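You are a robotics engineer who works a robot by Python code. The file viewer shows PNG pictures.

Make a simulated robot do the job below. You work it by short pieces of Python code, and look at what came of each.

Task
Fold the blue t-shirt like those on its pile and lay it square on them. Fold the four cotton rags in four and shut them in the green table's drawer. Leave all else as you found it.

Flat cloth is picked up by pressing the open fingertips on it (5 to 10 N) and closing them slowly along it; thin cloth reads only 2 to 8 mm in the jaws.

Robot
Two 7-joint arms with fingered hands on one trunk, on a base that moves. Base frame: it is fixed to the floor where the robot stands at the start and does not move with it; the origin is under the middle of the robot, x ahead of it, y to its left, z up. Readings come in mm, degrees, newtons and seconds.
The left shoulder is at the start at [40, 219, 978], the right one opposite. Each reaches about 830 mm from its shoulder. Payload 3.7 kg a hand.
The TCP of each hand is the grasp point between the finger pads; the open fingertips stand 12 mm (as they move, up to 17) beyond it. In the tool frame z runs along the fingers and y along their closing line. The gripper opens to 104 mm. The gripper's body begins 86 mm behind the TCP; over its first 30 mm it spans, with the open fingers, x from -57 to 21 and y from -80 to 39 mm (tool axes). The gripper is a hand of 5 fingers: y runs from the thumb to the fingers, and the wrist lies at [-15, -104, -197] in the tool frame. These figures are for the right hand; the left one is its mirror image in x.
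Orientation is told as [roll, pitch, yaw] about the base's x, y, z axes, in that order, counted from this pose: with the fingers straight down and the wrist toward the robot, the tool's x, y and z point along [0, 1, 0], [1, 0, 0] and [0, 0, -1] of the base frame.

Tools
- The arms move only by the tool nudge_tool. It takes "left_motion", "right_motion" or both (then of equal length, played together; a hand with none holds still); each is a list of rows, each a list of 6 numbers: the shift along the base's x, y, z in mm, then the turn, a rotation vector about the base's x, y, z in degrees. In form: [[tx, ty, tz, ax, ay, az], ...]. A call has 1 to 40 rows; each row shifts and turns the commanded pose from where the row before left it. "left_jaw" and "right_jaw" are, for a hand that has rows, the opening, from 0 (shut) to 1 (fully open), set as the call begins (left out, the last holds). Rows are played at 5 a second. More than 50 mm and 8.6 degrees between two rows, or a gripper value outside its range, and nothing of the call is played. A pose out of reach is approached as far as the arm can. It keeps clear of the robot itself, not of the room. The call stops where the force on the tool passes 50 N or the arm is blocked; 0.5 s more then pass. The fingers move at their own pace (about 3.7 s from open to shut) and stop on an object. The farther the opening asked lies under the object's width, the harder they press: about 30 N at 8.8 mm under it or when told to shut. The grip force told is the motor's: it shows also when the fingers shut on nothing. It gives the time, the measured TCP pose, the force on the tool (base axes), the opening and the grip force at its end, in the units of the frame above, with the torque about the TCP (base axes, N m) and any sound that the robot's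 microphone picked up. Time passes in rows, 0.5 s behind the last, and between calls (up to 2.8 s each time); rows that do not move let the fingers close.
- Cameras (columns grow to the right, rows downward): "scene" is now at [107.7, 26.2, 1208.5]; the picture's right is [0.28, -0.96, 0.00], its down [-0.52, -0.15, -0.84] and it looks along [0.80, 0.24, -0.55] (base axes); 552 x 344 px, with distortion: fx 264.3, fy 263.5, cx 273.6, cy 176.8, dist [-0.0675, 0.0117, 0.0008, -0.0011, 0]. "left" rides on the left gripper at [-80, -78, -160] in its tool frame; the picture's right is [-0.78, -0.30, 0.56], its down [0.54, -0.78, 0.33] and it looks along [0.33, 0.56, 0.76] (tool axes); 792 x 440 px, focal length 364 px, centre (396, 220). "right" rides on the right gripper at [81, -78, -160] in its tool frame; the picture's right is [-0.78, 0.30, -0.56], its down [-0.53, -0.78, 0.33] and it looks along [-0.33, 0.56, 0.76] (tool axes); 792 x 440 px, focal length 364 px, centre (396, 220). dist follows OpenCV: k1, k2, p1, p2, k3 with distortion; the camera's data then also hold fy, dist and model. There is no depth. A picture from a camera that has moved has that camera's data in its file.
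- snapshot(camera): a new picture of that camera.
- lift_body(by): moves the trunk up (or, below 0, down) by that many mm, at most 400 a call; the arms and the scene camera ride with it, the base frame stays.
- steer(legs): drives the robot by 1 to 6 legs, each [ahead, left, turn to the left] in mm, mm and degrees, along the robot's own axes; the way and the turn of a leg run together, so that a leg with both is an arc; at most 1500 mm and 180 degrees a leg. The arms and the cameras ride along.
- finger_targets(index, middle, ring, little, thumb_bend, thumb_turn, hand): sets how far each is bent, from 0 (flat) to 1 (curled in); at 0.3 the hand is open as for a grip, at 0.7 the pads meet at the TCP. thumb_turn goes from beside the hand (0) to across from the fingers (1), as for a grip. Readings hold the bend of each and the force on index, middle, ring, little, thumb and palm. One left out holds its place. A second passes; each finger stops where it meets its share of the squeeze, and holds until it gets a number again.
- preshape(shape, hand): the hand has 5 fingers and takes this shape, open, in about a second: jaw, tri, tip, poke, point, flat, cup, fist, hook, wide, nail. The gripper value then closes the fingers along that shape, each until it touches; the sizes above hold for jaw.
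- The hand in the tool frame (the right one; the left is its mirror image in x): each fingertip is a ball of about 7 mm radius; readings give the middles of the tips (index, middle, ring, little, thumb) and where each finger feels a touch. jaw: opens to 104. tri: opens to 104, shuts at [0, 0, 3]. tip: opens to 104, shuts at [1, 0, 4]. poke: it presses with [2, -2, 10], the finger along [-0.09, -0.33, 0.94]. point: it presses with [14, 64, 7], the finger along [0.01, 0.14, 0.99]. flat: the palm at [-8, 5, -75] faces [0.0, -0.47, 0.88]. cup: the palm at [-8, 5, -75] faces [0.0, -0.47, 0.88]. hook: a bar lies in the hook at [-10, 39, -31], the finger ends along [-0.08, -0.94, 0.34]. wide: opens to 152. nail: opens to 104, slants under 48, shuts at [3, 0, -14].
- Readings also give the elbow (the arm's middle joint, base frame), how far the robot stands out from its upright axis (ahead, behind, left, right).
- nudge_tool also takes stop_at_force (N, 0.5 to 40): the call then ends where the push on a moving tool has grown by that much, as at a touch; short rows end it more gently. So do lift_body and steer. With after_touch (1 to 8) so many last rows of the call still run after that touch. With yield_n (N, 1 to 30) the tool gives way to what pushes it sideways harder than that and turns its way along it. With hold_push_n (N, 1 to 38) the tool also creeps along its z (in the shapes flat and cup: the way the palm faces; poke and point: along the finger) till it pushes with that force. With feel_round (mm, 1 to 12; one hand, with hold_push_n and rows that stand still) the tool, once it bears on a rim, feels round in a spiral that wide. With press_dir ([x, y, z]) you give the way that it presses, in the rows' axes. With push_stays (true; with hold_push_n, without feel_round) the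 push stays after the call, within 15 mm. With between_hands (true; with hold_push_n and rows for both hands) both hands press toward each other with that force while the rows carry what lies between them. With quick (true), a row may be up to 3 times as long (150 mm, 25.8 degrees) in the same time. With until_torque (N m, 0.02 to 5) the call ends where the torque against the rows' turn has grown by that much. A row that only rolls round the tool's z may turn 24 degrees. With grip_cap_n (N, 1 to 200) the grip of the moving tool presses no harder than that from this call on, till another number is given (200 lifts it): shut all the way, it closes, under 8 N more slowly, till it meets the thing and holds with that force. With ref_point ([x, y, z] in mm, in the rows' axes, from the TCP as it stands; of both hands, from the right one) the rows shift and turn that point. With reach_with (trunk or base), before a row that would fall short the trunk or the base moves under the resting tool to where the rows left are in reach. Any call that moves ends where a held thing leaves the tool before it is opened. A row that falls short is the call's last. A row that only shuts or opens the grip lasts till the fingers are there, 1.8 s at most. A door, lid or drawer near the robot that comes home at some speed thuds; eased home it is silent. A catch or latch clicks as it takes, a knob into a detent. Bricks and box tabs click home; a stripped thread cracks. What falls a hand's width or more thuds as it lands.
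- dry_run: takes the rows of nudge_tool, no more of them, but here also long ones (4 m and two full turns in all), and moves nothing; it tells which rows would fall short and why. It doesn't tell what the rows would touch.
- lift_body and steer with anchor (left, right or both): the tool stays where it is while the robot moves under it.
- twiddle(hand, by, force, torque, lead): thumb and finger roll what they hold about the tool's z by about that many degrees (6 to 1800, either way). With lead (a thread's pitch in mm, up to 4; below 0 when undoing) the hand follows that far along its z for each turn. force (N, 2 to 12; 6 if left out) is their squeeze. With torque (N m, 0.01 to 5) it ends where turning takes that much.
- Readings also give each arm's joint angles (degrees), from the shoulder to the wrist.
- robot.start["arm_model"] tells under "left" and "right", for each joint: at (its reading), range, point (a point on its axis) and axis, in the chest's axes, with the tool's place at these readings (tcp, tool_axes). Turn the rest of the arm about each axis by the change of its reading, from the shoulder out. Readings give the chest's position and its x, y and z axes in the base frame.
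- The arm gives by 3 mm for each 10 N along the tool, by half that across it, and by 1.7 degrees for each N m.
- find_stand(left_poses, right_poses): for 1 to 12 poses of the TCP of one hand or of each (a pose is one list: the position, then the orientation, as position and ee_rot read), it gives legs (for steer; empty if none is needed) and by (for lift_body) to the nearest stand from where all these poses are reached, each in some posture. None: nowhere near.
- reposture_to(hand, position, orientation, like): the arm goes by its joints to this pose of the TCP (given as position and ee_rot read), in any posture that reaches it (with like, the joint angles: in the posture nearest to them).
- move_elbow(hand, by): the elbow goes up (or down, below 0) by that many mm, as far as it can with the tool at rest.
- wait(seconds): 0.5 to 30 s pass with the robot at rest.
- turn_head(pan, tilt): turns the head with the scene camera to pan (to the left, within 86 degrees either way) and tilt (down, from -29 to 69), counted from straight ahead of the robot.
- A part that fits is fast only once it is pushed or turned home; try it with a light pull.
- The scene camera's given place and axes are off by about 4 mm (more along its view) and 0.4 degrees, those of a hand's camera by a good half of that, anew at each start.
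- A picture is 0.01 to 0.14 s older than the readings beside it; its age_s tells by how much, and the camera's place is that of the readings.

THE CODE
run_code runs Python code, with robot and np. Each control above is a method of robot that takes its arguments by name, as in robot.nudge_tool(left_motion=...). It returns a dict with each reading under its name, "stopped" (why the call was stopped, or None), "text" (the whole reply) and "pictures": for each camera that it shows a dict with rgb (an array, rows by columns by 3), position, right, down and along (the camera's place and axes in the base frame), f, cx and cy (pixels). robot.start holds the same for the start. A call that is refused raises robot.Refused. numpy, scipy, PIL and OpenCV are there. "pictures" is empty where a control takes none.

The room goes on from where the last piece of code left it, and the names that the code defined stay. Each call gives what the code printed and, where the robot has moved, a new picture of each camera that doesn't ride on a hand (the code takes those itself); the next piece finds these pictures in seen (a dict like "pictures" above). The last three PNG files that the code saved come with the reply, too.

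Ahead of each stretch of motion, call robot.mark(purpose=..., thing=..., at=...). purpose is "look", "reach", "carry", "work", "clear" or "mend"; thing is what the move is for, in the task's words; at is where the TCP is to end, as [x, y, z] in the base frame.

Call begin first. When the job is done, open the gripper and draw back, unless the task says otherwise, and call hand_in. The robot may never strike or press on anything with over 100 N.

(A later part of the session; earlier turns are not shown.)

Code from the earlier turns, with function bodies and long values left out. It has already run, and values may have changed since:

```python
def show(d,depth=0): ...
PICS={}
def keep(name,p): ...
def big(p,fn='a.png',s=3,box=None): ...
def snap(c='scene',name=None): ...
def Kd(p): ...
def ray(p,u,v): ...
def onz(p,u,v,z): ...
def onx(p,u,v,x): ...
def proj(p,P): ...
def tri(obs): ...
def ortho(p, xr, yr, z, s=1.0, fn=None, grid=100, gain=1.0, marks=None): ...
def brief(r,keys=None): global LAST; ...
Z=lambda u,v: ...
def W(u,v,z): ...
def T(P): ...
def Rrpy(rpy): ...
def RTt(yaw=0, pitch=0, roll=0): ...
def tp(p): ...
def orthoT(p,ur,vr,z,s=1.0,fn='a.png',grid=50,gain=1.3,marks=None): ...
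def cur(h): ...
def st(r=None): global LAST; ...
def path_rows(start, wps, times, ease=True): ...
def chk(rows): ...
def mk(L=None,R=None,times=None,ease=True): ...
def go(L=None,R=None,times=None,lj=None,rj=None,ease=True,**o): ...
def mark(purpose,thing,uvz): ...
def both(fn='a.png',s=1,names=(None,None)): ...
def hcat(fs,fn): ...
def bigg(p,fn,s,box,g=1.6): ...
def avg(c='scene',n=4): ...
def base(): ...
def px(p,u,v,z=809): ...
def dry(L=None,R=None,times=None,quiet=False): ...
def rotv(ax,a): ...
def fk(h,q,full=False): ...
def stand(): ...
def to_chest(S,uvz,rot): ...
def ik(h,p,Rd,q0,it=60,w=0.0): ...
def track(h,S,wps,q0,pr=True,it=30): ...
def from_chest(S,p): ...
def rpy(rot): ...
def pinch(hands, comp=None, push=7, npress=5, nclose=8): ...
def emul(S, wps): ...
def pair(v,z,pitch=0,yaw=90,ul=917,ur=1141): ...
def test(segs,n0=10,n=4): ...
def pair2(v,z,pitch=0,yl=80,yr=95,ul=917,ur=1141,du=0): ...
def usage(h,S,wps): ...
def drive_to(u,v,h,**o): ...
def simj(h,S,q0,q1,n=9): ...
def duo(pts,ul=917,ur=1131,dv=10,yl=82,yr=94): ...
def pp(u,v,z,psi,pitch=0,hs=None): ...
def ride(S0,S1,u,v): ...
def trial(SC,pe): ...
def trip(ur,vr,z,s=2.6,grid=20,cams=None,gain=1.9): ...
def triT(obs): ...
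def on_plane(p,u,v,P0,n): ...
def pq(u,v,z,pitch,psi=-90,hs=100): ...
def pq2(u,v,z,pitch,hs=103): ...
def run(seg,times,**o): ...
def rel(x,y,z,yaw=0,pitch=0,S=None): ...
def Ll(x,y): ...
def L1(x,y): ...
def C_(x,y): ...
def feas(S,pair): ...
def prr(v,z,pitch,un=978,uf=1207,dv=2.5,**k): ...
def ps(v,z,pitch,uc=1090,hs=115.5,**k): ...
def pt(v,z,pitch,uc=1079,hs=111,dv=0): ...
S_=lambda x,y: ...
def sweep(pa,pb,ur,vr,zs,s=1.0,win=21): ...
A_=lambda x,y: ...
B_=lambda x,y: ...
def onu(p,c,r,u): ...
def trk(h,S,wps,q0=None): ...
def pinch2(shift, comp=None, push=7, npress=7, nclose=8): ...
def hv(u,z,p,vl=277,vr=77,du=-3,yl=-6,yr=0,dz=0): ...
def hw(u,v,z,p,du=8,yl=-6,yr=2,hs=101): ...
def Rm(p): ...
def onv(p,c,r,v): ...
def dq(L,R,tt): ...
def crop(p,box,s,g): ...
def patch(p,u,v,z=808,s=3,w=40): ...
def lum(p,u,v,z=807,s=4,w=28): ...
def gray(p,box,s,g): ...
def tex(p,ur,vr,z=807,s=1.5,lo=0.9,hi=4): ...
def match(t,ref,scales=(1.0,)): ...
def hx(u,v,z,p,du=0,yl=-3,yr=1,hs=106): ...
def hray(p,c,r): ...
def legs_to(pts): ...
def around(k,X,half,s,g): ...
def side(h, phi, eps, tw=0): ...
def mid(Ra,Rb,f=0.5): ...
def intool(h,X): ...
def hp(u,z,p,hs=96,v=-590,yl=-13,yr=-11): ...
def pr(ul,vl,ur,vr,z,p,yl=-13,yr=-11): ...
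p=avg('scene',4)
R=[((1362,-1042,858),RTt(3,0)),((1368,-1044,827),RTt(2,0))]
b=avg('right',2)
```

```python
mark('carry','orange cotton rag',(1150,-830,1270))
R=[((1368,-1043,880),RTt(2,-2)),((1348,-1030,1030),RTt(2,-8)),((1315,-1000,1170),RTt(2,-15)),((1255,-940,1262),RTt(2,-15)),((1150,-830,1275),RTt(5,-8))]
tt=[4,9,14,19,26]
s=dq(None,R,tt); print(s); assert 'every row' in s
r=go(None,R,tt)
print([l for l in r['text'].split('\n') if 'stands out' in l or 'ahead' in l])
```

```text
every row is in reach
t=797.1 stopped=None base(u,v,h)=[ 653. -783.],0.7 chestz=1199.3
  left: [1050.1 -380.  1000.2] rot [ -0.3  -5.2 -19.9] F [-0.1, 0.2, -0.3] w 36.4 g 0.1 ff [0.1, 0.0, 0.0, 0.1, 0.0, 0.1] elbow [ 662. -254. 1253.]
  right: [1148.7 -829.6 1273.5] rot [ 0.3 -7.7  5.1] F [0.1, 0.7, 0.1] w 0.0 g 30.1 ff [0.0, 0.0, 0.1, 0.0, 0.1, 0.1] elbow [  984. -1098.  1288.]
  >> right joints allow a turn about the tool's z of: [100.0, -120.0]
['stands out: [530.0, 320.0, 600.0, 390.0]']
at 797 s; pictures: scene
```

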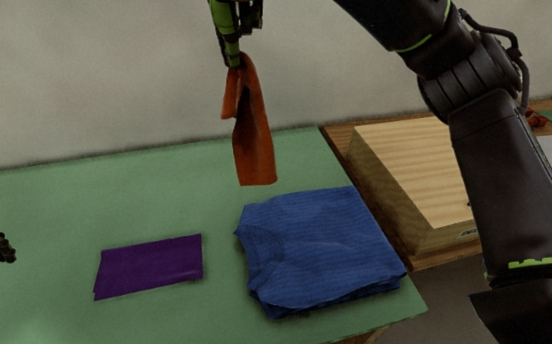

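```python
mark('carry','orange cotton rag',(1056,-527,1274))
r=drive_to(560,-480,0)
r=robot.turn_head(pan=4,tilt=42); st(r)
p=avg('scene',5); PICS['or2s']=p
bigg(p,'s.png',2.5,(0,0,552,344),1.3)
a,b=both('b.png',1,('or2l','or2r'))
```

```text
leg [-91.3 304.   -0.7]
t=800.0 stopped=None base(u,v,h)=[ 557. -496.],0.1 chestz=1199.2
  left: [ 959.  -95. 1000.] rot [ -0.3  -5.2 -20.4] F [0.4, 0.1, -0.3] w 36.4 g 0.0 ff [0.1, 0.1, 0.1, 0.0, 0.0, 0.0] elbow [ 572.   34. 1253.]
  right: [1054.3 -545.7 1273.6] rot [ 0.2 -7.7  4.6] F [0.0, 0.7, 0.1] w 0.0 g 3.4 ff [0.0, 0.0, 0.0, 0.0, 0.0, 0.0] elbow [ 888. -813. 1288.]
t=801.3 stopped=None base(u,v,h)=[ 557. -496.],0.1 chestz=1199.2
  left: [ 959.   -95.6 1000. ] rot [ -0.3  -5.2 -20.4] F [0.2, 0.2, -0.4] w 36.4 g 0.0 ff [0.1, 0.0, 0.0, 0.0, 0.1, 0.0] elbow [ 572.   34. 1253.]
  right: [1054.3 -546.1 1273.5] rot [ 0.2 -7.7  4.6] F [0.2, 0.7, 0.0] w 0.0 g 2.5 ff [0.0, 0.0, 0.0, 0.0, 0.0, 0.1] elbow [ 888. -813. 1288.]
at 801 s; pictures: scene, s.png, b.png
```

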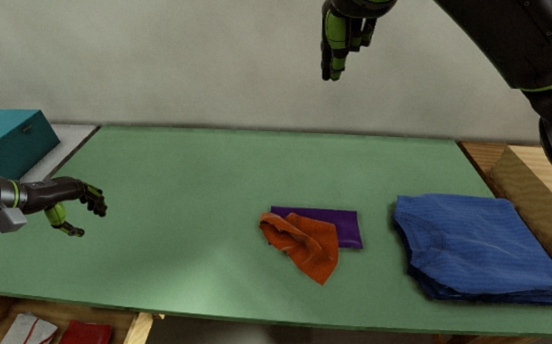

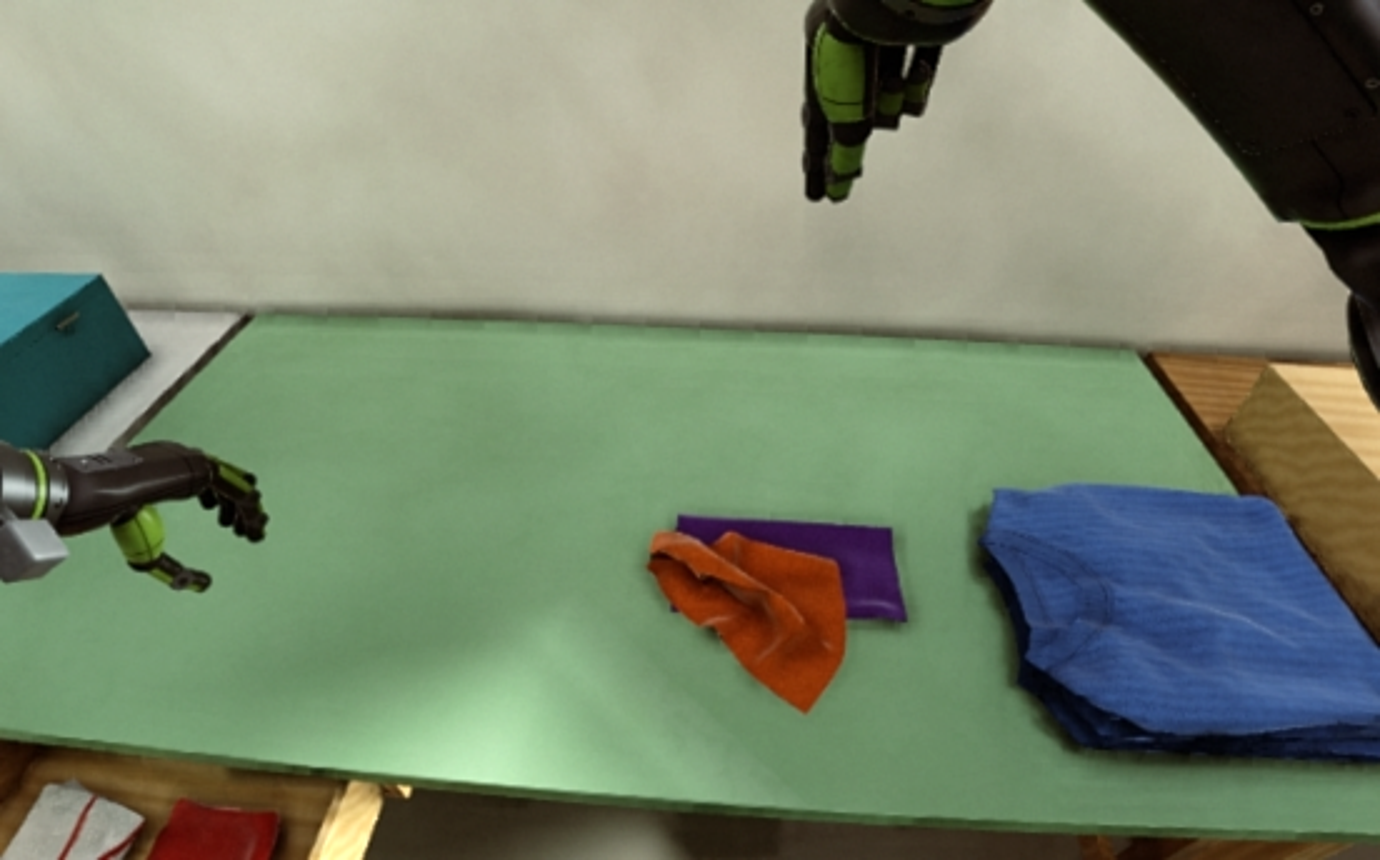

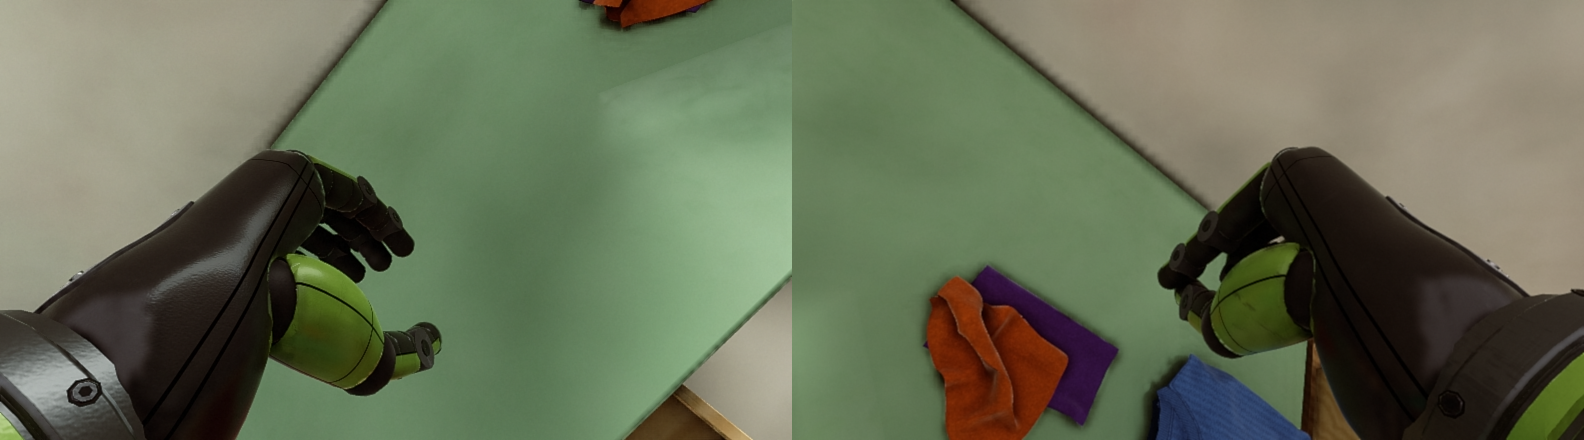

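```python
b=avg('right',4); PICS['or2r']=b
trip((880,1240),(-740,-380),812,s=2.2,cams=[p,b],gain=1.8)
bigg(b,'b.png',5,(100,250,350,440),2.0)
bigg(p,'s.png',9,(245,195,375,295),1.8)
print(r['text'][:600])
```

```text
t: 801.3
left_position: [963.4, -25.1, 1000.0]
left_ee_rot: [-0.3, -5.2, -16.2]
left_ft_force: [0.2, 0.2, -0.4]
left_torque: [-0.01, -0.02, -0.01]
left_width: 36.4
left_grasp_force: 0.0
left_shape: jaw
left_bend: [0.56, 0.55, 0.56, 0.56, 0.56, 1.0]
left_finger forces: [0.1, 0.0, 0.0, 0.0, 0.1, 0.0]
left_fingertips: [[-6.0, 26.2, 4.3], [11.3, 25.8, 4.2], [27.1, 26.0, 0.1], [42.1, 28.3, -13.9], [0.1, -25.5, 2.0]]
left_joint angles: [37.6, 102.9, -47.6, 118.4, 96.7, -34.8, -2.6]
left_elbow: [568.1, 76.2, 1253.0]
right_position: [1091.5, -467.4, 1273.5]
right_ee_rot: [0.2, -7.7, 8.8]
right_ft_forc
at 801 s; pictures: a.png, b.png, s.png
```

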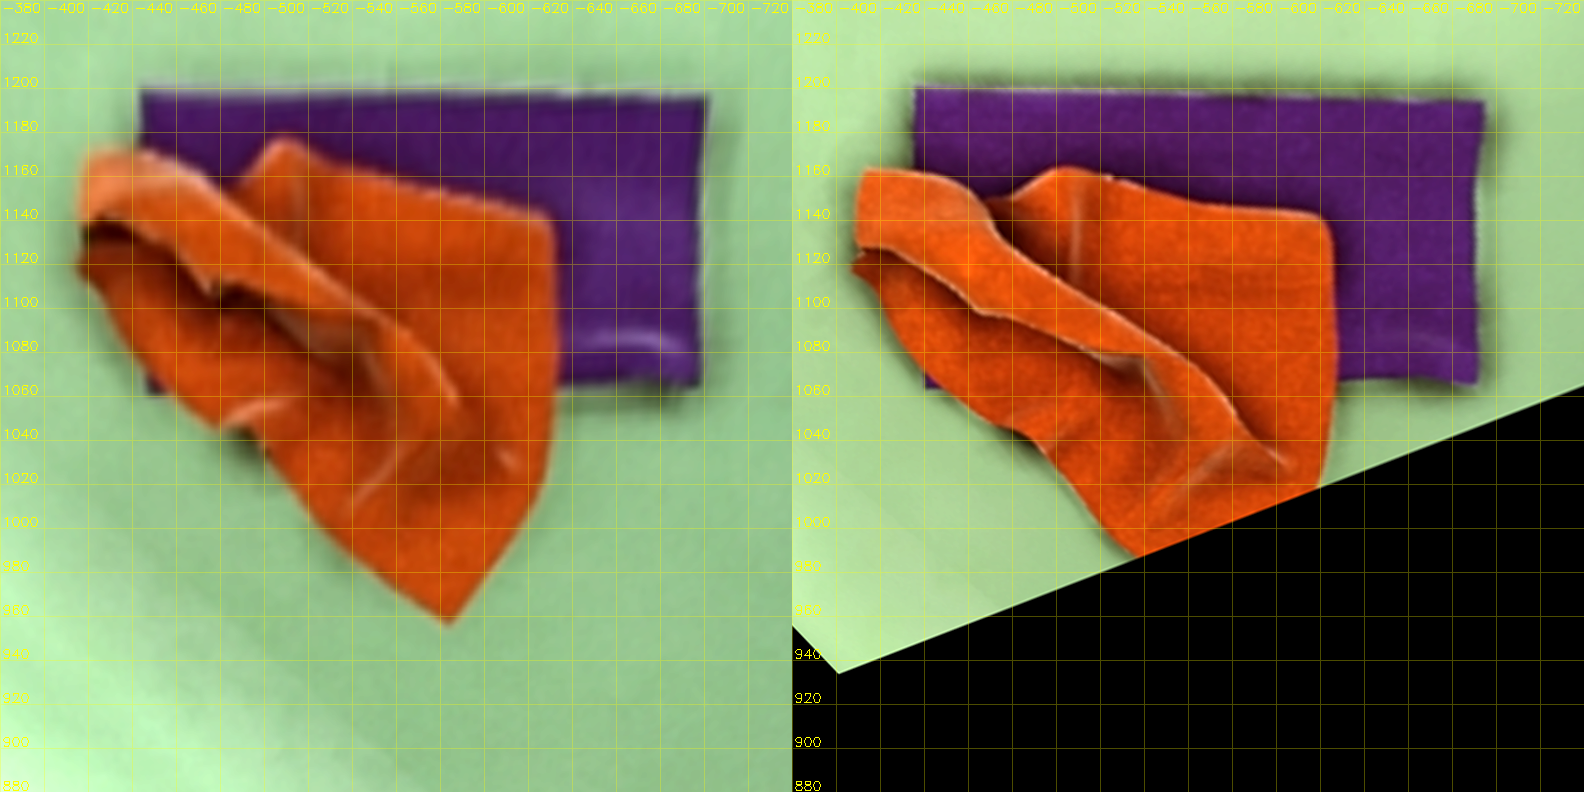

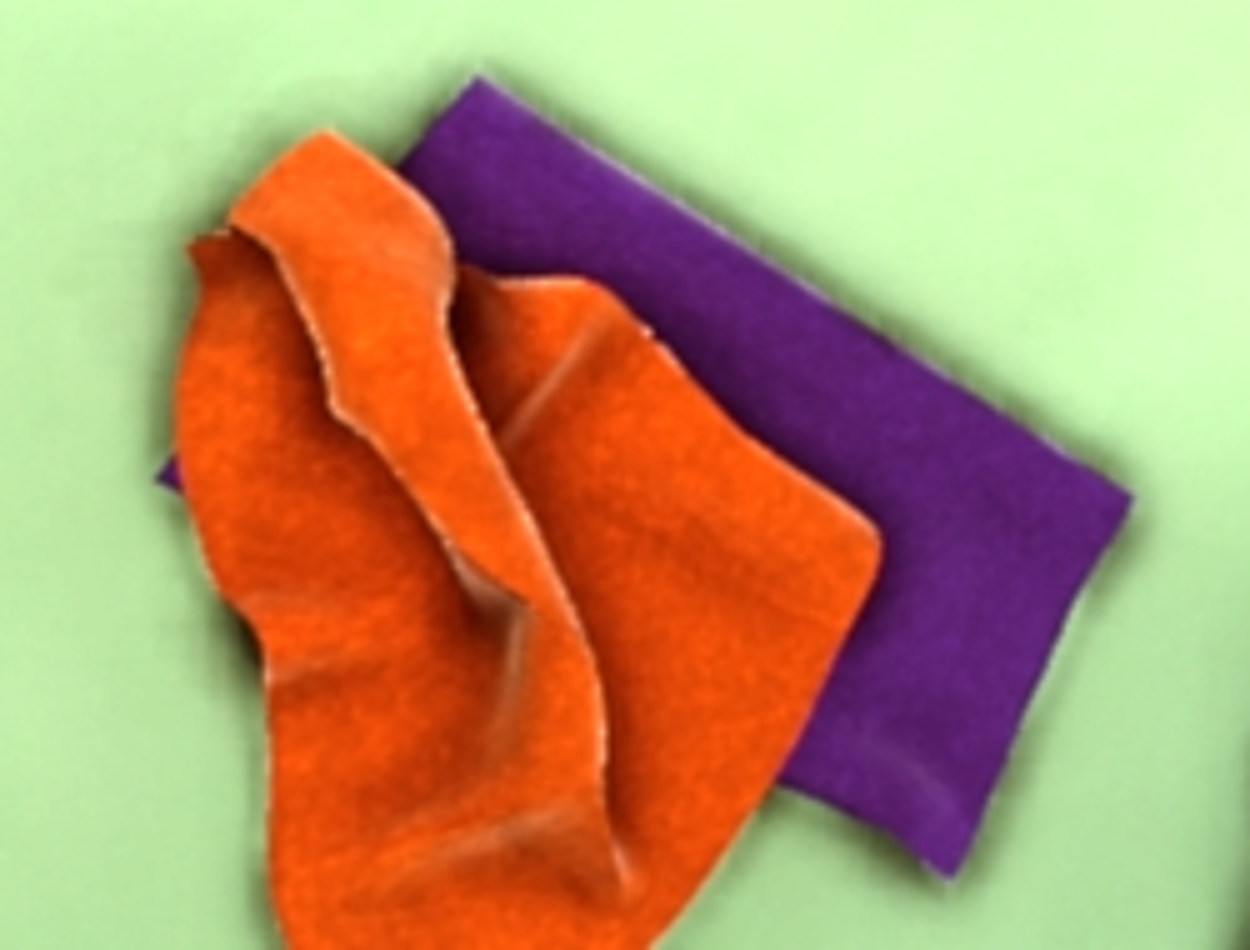

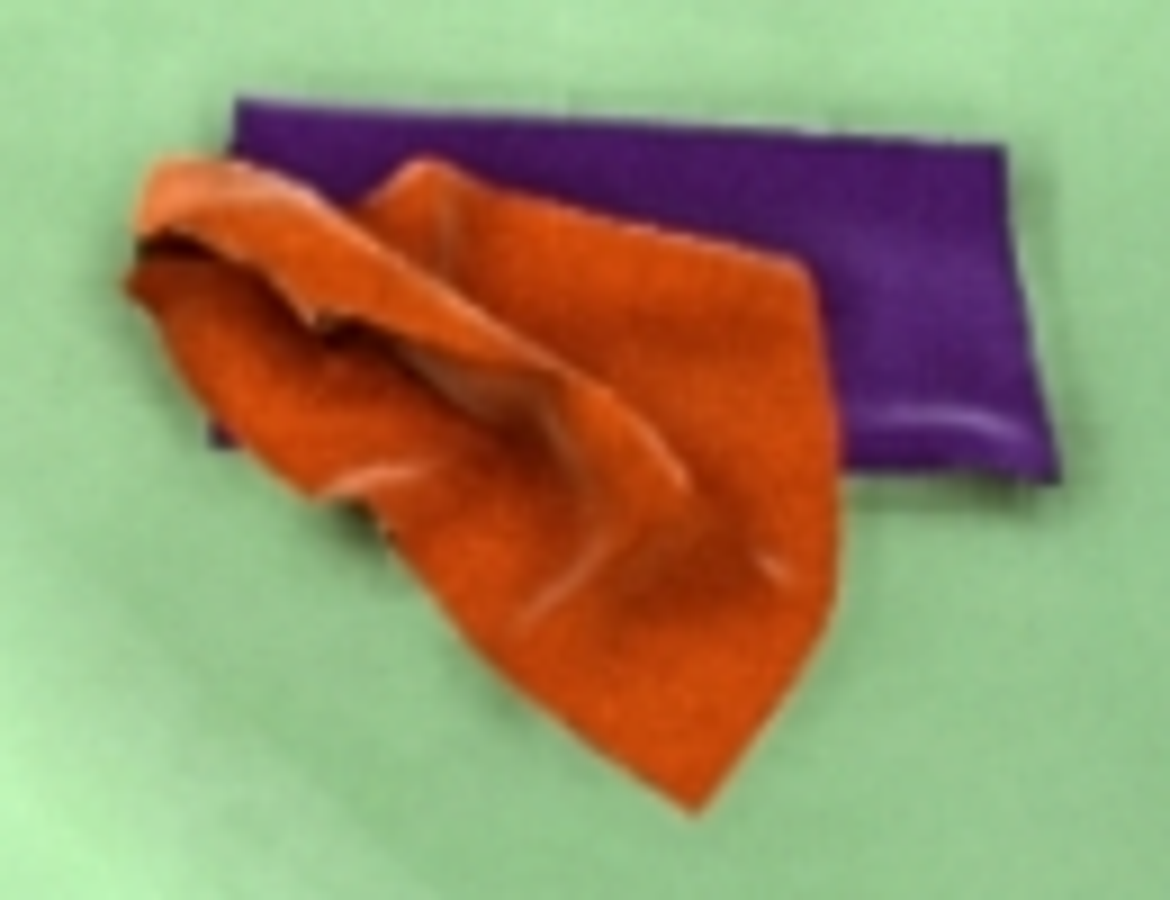

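```python
mark('mend','orange cotton rag',(992,-578,816))
r=robot.preshape(shape='jaw',hand='right'); st(r)
R=[((1020,-565,1080),RTt(55,-3)),((995,-577,920),RTt(93,0)),((992,-578,860),RTt(97,0))]
tt=[8,15,19]
s=dq(None,R,tt); print(s); trk('right',stand(),R+[((992,-578,816),RTt(97,0))])
assert 'every row' in s
r=go(None,R,tt,rj=0.44)
b=avg('right',3); PICS['or3r']=b
bigg(b,'b.png',2,(0,0,792,440),1.6)
orthoT(b,(920,1080),(-680,-480),809,5,'a.png',grid=10,gain=2.0)
```

```text
t=802.2 stopped=None base(u,v,h)=[ 557. -496.],0.1 chestz=1199.2
  left: [ 959.1  -95.5 1000. ] rot [ -0.3  -5.2 -20.4] F [0.2, 0.0, -0.7] w 36.4 g 0.0 ff [0.1, 0.0, 0.0, 0.0, 0.0, 0.1] elbow [ 572.   34. 1253.]
  right: [1054.4 -546.2 1273.4] rot [ 0.2 -7.6  4.6] F [0.5, 0.7, 0.1] w 93.2 g 0.0 ff [0.0, 0.1, 0.0, 0.0, 0.0, 0.0] elbow [ 888. -813. 1288.]
every row is in reach
r [1020 -565 1080] [ 82.  42. -66. 111.  82. -70.  13.] err 0 0 elbow [ 844. -915. 1173.] wrist [ 967. -667. 1272.]
r [ 995 -577  920] [ 64.  40. -69.  99.  95. -67. -42.] err 0 0 elbow [ 829. -906. 1094.] wrist [1015. -680. 1117.]
r [ 992 -578  860] [ 56.  38. -68.  94.  92. -66. -52.] err 0 0 elbow [ 820. -895. 1060.] wrist [1020. -680. 1057.]
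r [ 992 -578  816] [ 51.  36. -67.  89.  89. -65. -57.] err 0 0 elbow [ 811. -885. 1036.] wrist [1020. -680. 1013.]
t=806.6 stopped=None base(u,v,h)=[ 557. -496.],0.1 chestz=1198.9
  left: [ 959.1  -95.6 1000. ] rot [ -0.3  -5.2 -20.4] F [-0.4, -0.1, -0.3] w 36.4 g 0.0 ff [0.1, 0.1, 0.0, 0.0, 0.0, 0.1] elbow [ 572.   34. 1253.]
  right: [ 991.3 -578.4  859.6] rot [ 0.3  0.1 96.8] F [0.8, 0.6, 0.1] w 46.4 g 0.1 ff [0.0, 0.1, 0.0, 0.0, 0.0, 0.0] elbow [ 818. -895. 1055.]
  >> right joints allow a turn about the tool's z of: [130.0, -140.0]
at 807 s; pictures: scene, b.png, a.png
```

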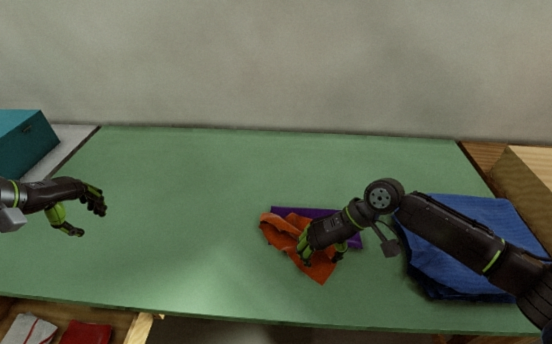

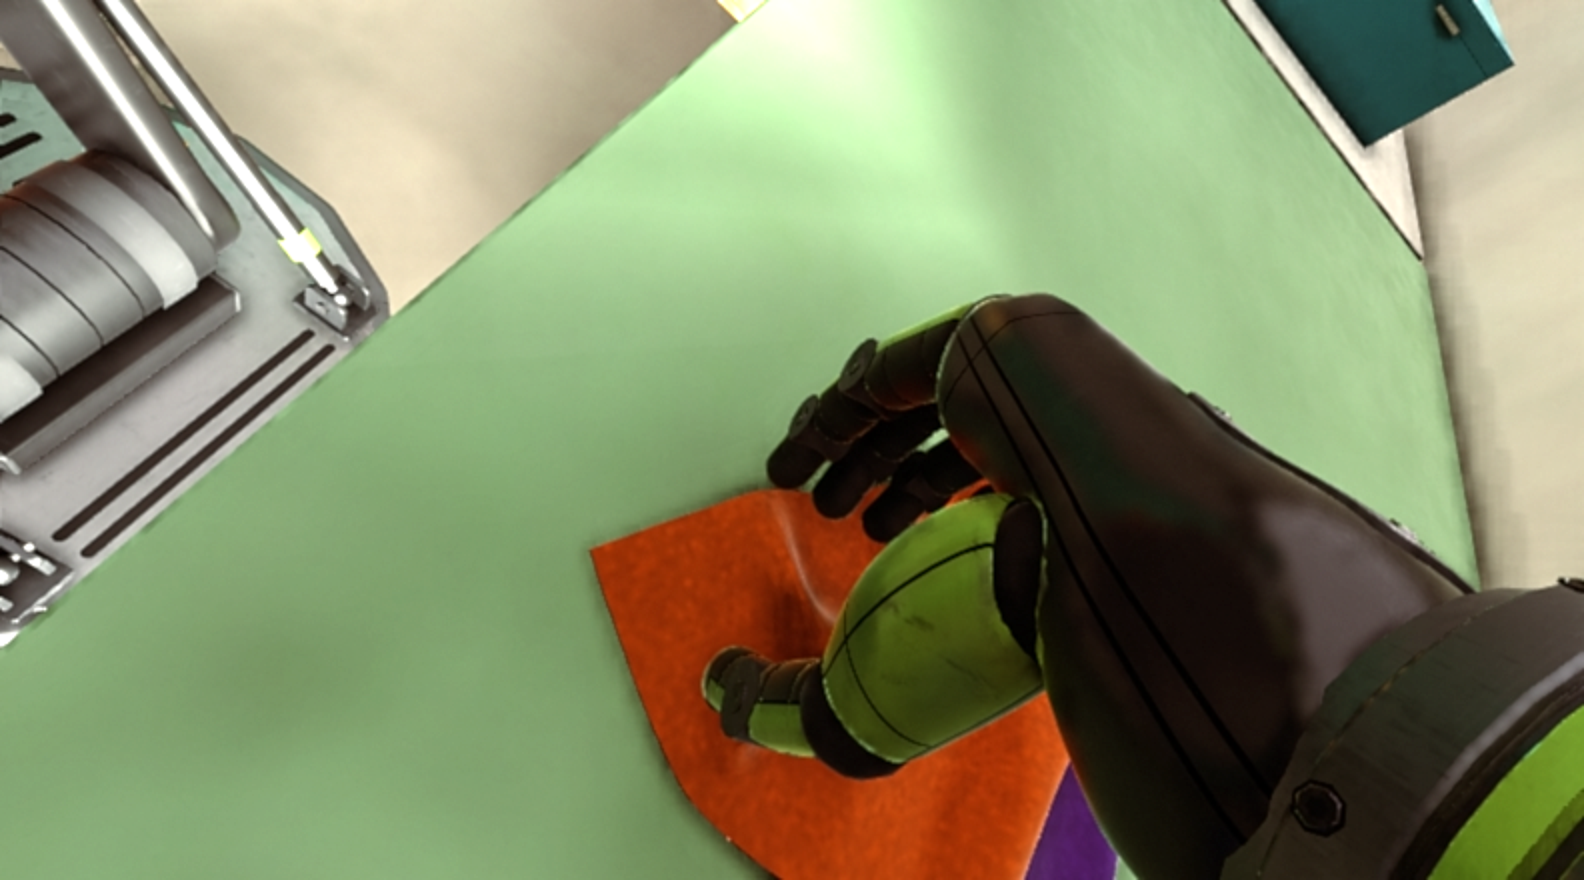

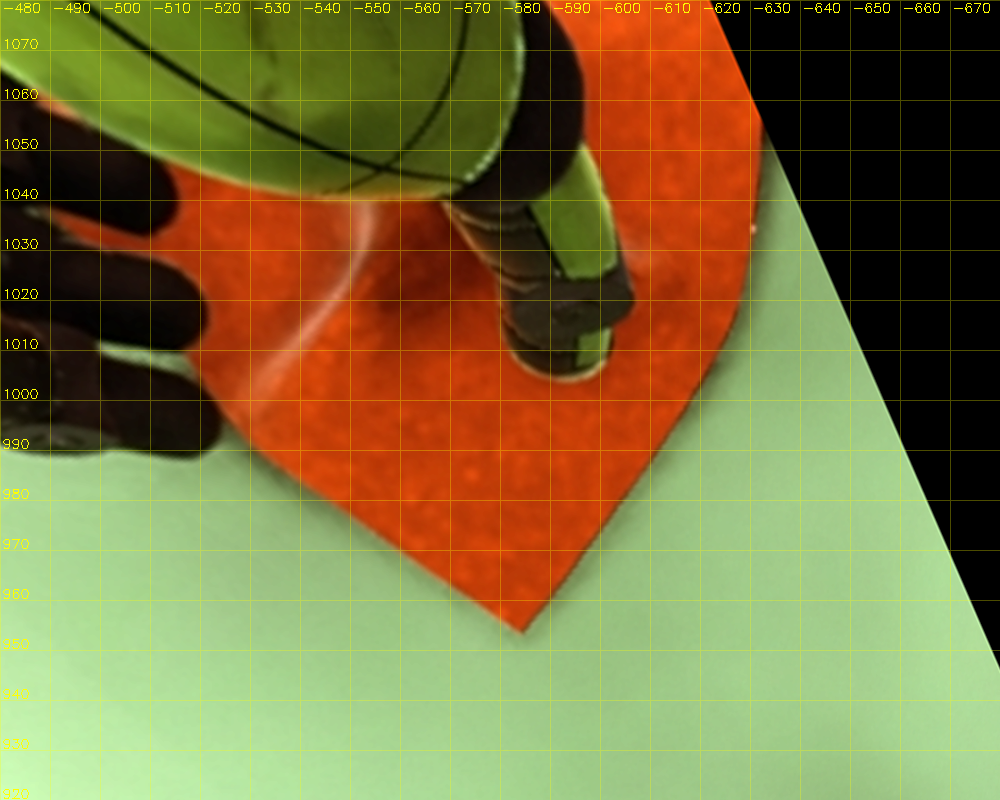

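```python
mark('reach','orange cotton rag',(989,-578,816))
r=go(None,[((989,-578,827),RTt(100,0))],[4])
r=pinch2({'right':(0,0)},push=7,npress=7,nclose=10)
b=avg('right',2); bigg(b,'b.png',5,(260,170,500,440),2.2)
```

```text
t=807.8 stopped=None base(u,v,h)=[ 557. -496.],0.1 chestz=1198.9
  left: [ 959.1  -95.7 1000. ] rot [ -0.3  -5.2 -20.4] F [-0.4, 0.1, -0.3] w 36.4 g 0.0 ff [0.0, 0.0, 0.0, 0.0, 0.1, 0.0] elbow [ 572.   34. 1253.]
  right: [ 989.  -578.7  827.4] rot [ 1.000e-01 -1.000e-01  1.002e+02] F [0.7, 0.6, 0.3] w 46.4 g 0.0 ff [0.1, 0.0, 0.0, 0.0, 0.1, 0.1] elbow [ 814. -888. 1041.]
  >> right joints allow a turn about the tool's z of: [140.0, -140.0]
t=809.4 stopped=None base(u,v,h)=[ 557. -496.],0.1 chestz=1199.1
  left: [ 958.6  -95.5 1000.2] rot [ -0.3  -5.2 -20.4] F [-0.2, 0.1, -0.4] w 36.4 g 0.1 ff [0.0, 0.0, 0.0, 0.0, 0.0, 0.0] elbow [ 572.   34. 1252.]
  right: [ 989.3 -577.   817.3] rot [-1.000e-01 -4.000e-01  1.002e+02] F [-0.7, 0.4, 7.9] w 46.4 g 0.0 ff [0.8, 0.0, 0.0, 0.0, 0.0, 0.0] elbow [ 812. -885. 1036.]
  >> right joints allow a turn about the tool's z of: [160.0, -140.0]
t=813.9 stopped=None base(u,v,h)=[ 557. -496.],0.1 chestz=1199.0
  left: [ 958.8  -95.5 1000.1] rot [ -0.3  -5.2 -20.4] F [0.0, 0.2, -0.7] w 36.4 g 0.1 ff [0.0, 0.0, 0.0, 0.1, 0.1, 0.0] elbow [ 572.   34. 1252.]
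  right: [ 989.7 -577.2  817.1] rot [ -0.3  -0.2 100.2] F [-0.3, -0.5, 6.6] w 0.0 g 29.9 ff [0.1, 0.0, 0.1, 0.0, 0.0, 0.0] elbow [ 812. -885. 1036.]
  >> right joints allow a turn about the tool's z of: [160.0, -140.0]
at 814 s; pictures: scene, b.png
```

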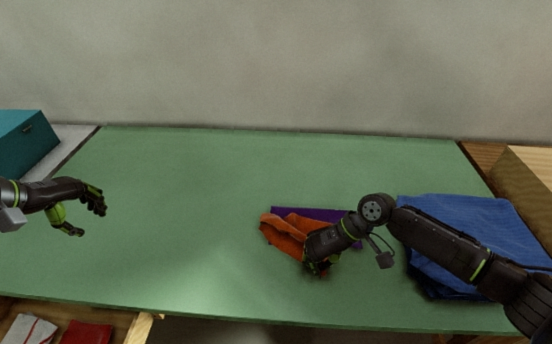

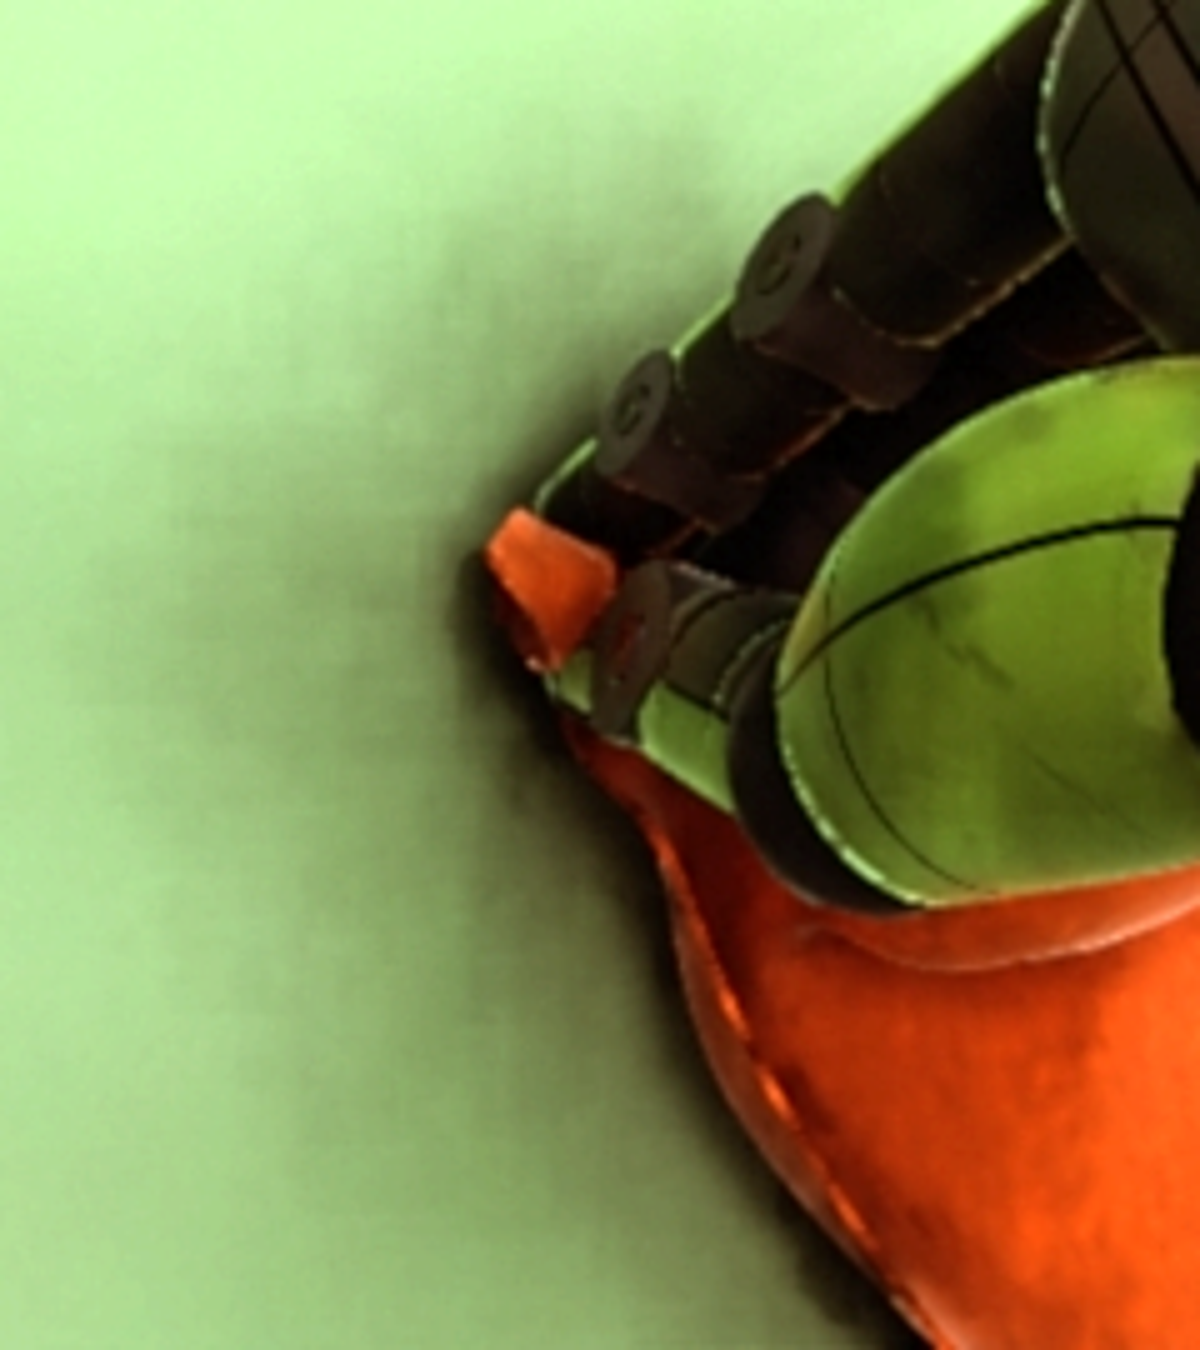

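```python
import linecache
RL,zl=side('left',-40,38); Gp=np.array([1150,-369,1005.])
R=[((997,-572,880),RTt(98,-2)),((1045,-540,1030),RTt(80,-10)),((1095,-490,1165),RTt(45,-20)),((1130,-435,1215),RTt(0,-25)),((1144,-413,1218),RTt(-30,-25))]
L=[((962,-105,1005),RTt(-22,-6)),((975,-150,1030),RTt(-40,-8)),((1000,-210,1060),mid(RTt(-55,-10),RL,0.3)),((1040,-265,1085),mid(RTt(-55,-10),RL,0.7)),(tuple(Gp-135*zl),RL)]
tt=[5,11,18,25,31]
t=dq(L,R,tt); print(t); assert 'every row is in reach' in t
mark('carry','orange cotton rag',(1144,-413,1218))
go(L,R,tt,lj=0.4)
r=robot.wait(seconds=2); st(r); print(LAST['left_joint angles'])
a=avg('left',2); b=avg('right',2); p=avg('scene',2); PICS['or4l']=a; PICS['or4r']=b; PICS['or4s']=p
bigg(a,'a.png',2,(0,0,792,440),2.2); bigg(p,'b.png',5,(120,30,380,280),1.8); bigg(b,'c.png',2,(0,0,792,440),2.2)
```

```text
every row is in reach
t=821.2 stopped=None base(u,v,h)=[ 557. -496.],0.1 chestz=1199.6
  left: [1069.  -300.7 1087.7] rot [-52.1   0.1  50. ] F [-0.2, 0.4, -0.9] w 40.0 g 0.1 ff [0.1, 0.0, 0.0, 0.0, 0.0, 0.0] elbow [ 759.  -38. 1073.]
  right: [1144.3 -414.2 1214. ] rot [ -0.1 -25.1 -30. ] F [0.0, 0.7, -0.4] w 0.0 g 29.6 ff [0.1, 0.0, 0.0, 0.1, 0.0, 0.0] elbow [ 881. -612. 1302.]
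  >> left joints allow a turn about the tool's z of: [360.0, -60.0]
  >> right joints allow a turn about the tool's z of: [10.0, -130.0]
t=823.3 stopped=None base(u,v,h)=[ 557. -496.],0.1 chestz=1199.6
  left: [1069.  -300.7 1087.7] rot [-52.1   0.1  50. ] F [-0.4, 0.2, -0.6] w 40.0 g 0.1 ff [0.0, 0.0, 0.0, 0.1, 0.0, 0.0] elbow [ 759.  -38. 1073.]
  right: [1144.5 -414.3 1214. ] rot [ -0.1 -25.1 -30. ] F [0.1, 0.3, -0.5] w 0.0 g 29.9 ff [0.0, 0.0, 0.0, 0.0, 0.0, 0.0] elbow [ 881. -612. 1302.]
[48.0, 51.7, -41.1, 133.9, 24.0, -88.9, 123.8]
at 824 s; pictures: scene, a.png, b.png, c.png
```

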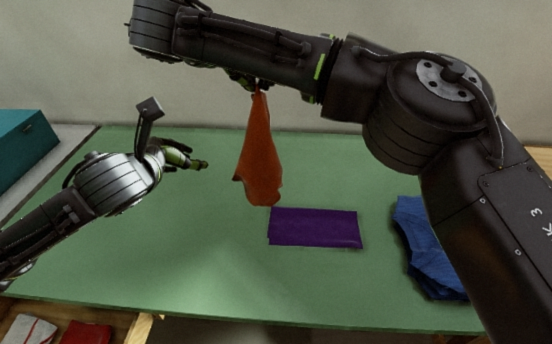

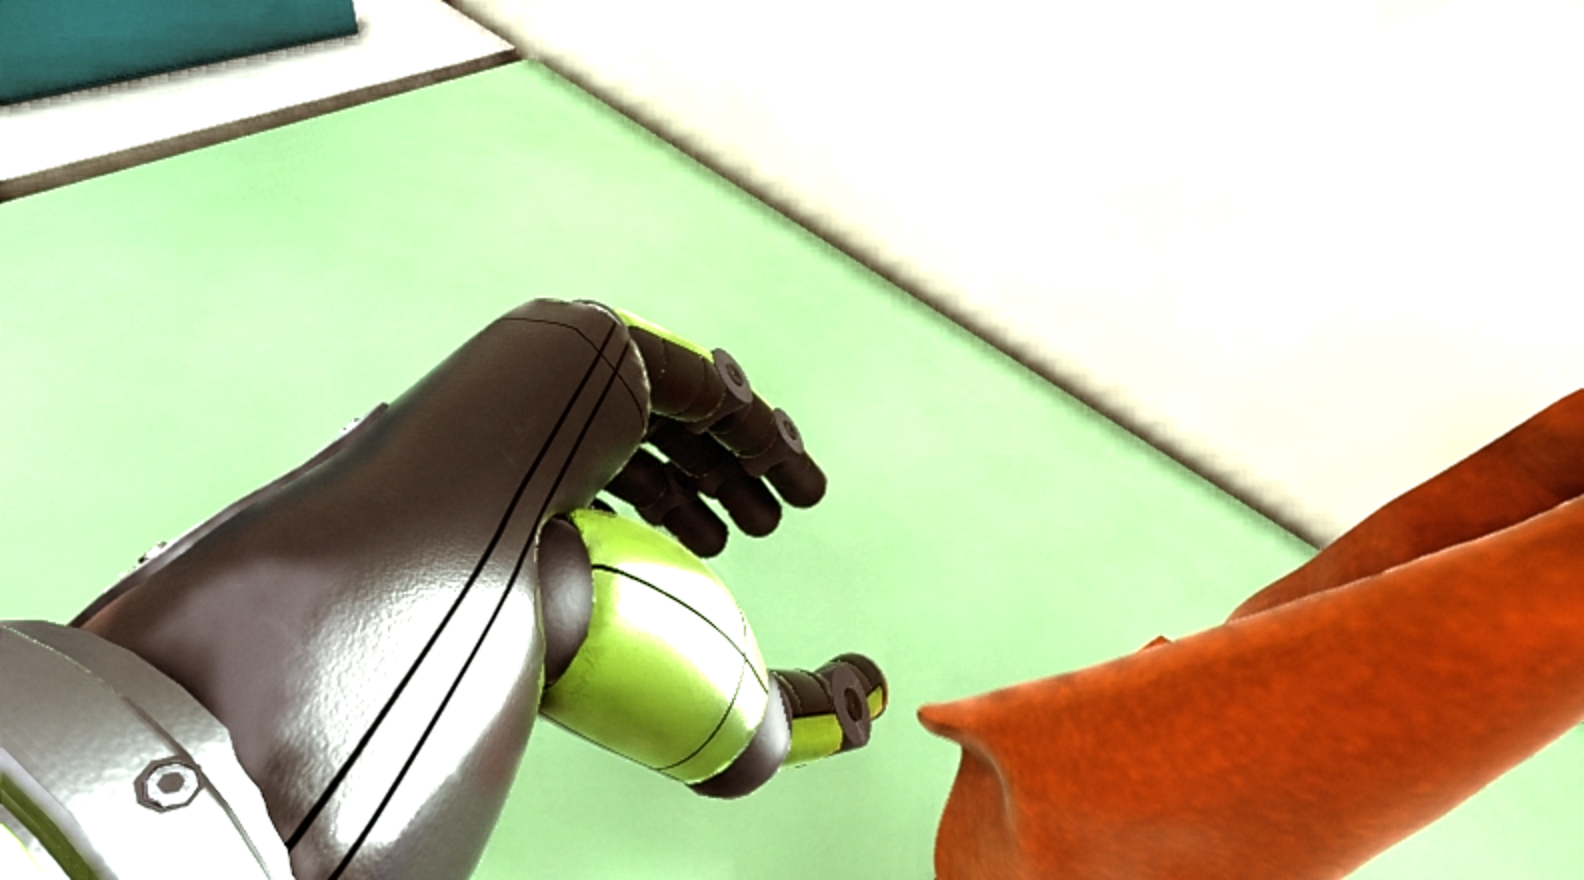

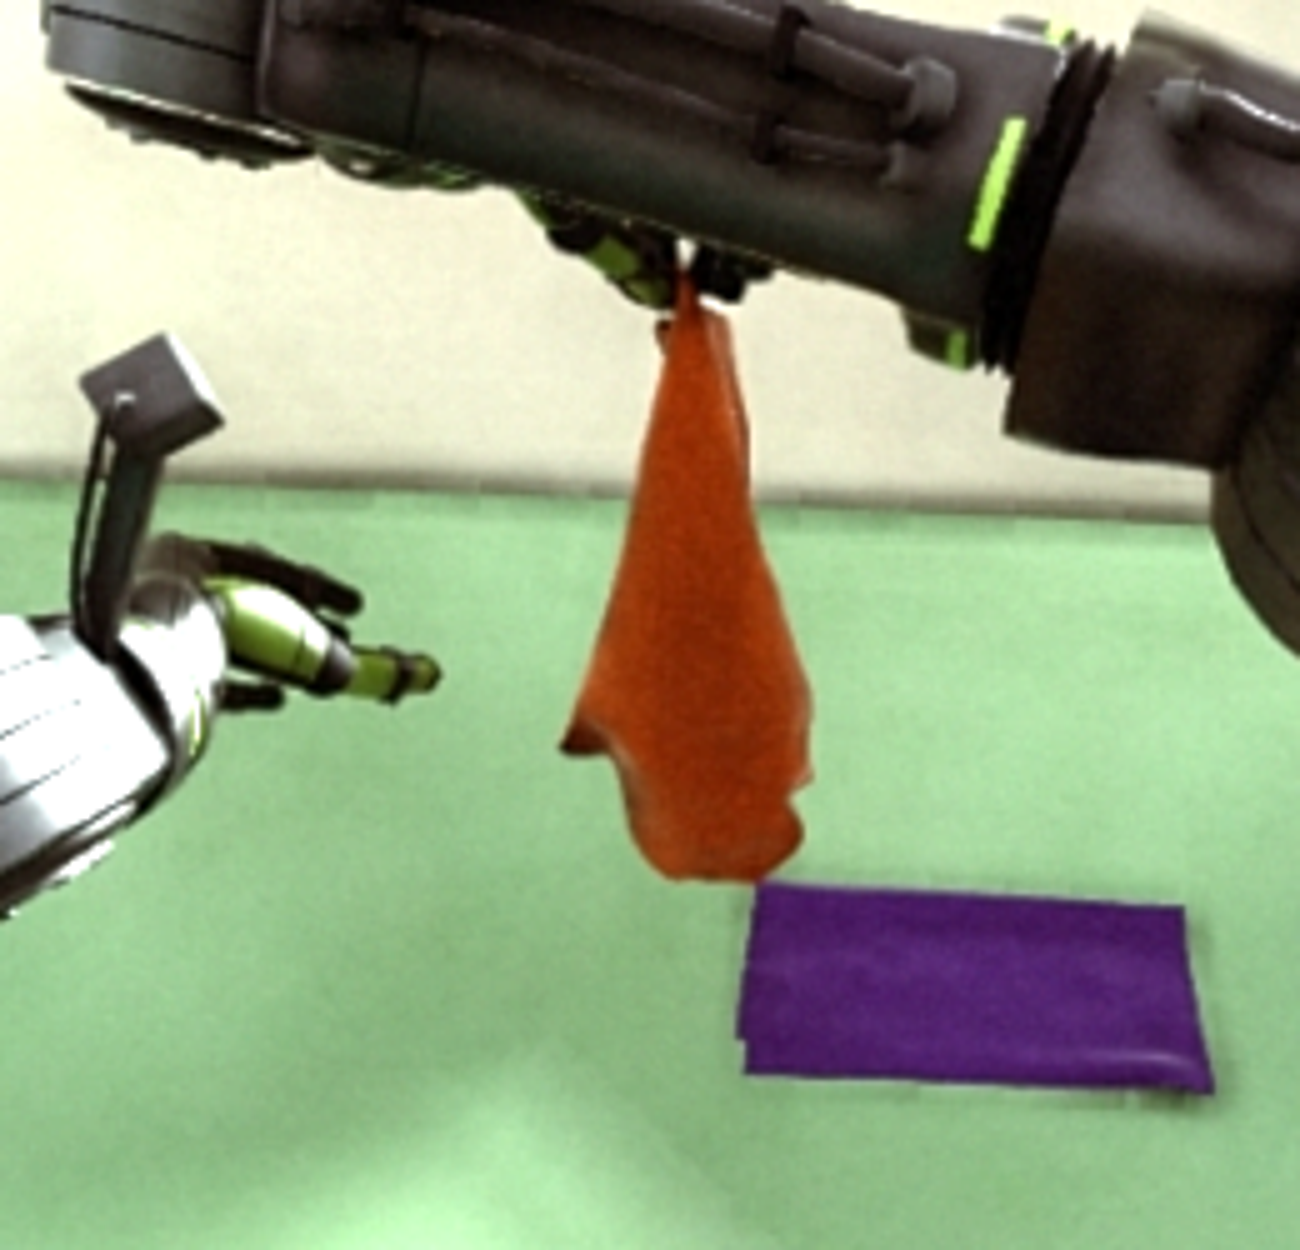

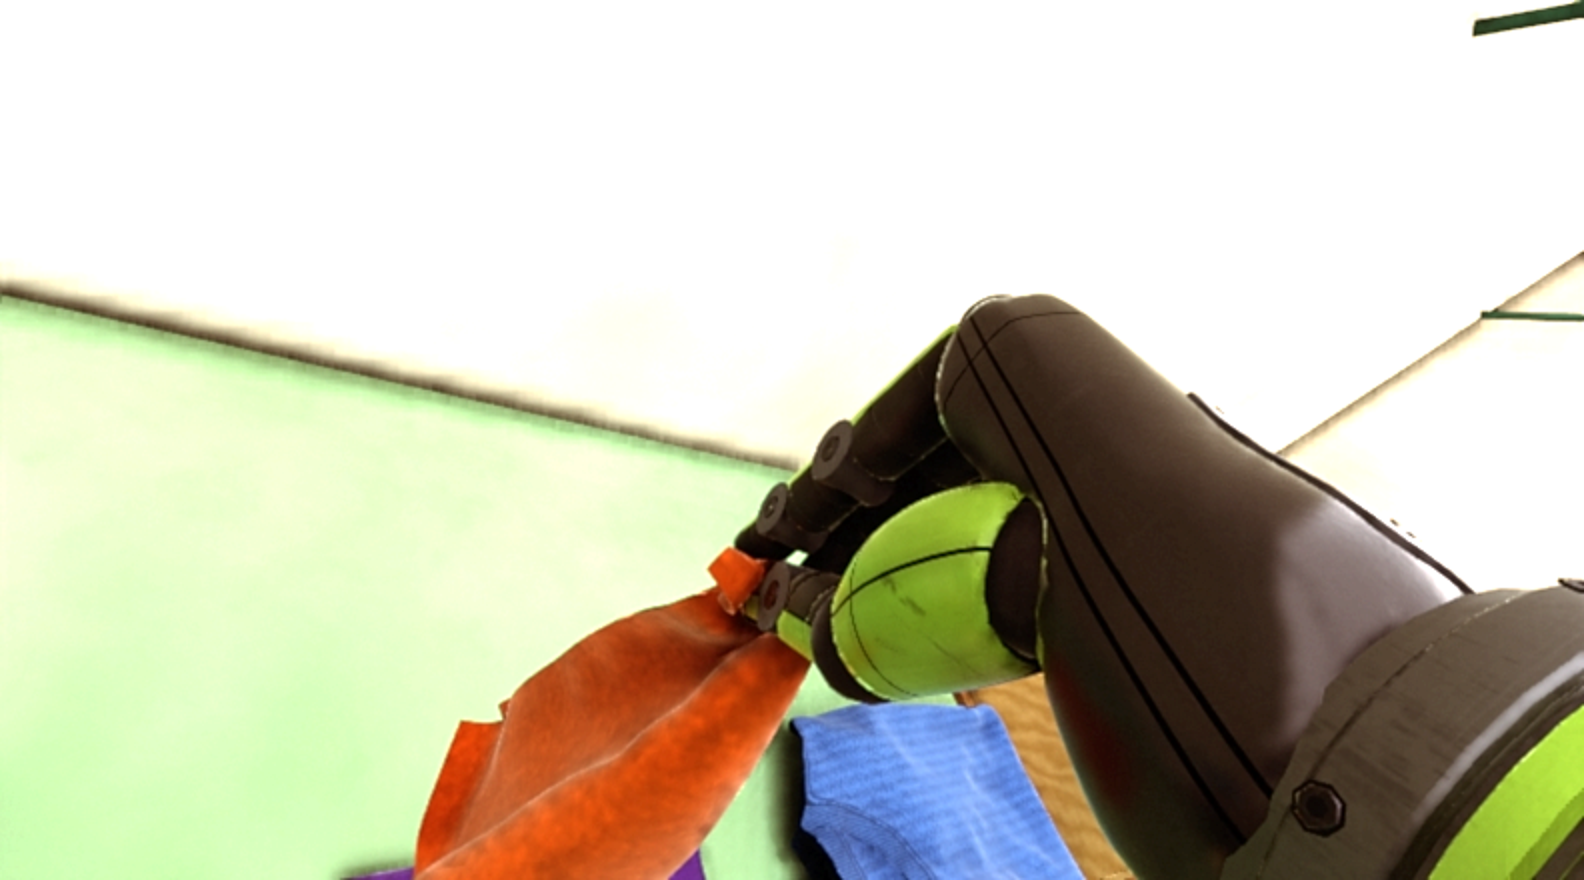

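```python
a=avg('left',3); b=avg('right',3); p=avg('scene',4); PICS['or5l']=a; PICS['or5r']=b; PICS['or5s']=p
bigg(a,'a.png',6,(420,270,660,440),2.2); bigg(p,'b.png',12,(215,120,305,215),2.0); bigg(b,'c.png',6,(190,260,420,440),2.2)
g=T(cur('right')[0])
for o in ([(a,459.5,356.5),(p,232,179.6)],[(a,459.5,356.5),(b,231,361)],[(p,232,179.6),(b,231,361)],[(a,580,318),(b,250,352)]):
    X,e=triT(o); print(X,np.round(e,1).tolist(),np.linalg.norm(X-g).round())
print([T(q['position']).round() for q in (a,b,p)])
```

```text
[1108. -360.  998.] [[0.8, -0.3], [-0.2, 0.2]] 226.0
[1142. -381. 1029.] [[59.4, -34.1], [-42.6, 72.6]] 188.0
[1153. -384. 1013.] [[12.3, -16.6], [-47.1, 63.0]] 203.0
[1206. -440. 1006.] [[5.4, 1.5], [-4.9, 1.4]] 218.0
[array([ 960., -311., 1249.]), array([1065., -276., 1325.]), array([ 665., -489., 1417.])]
at 824 s; pictures: a.png, b.png, c.png
```

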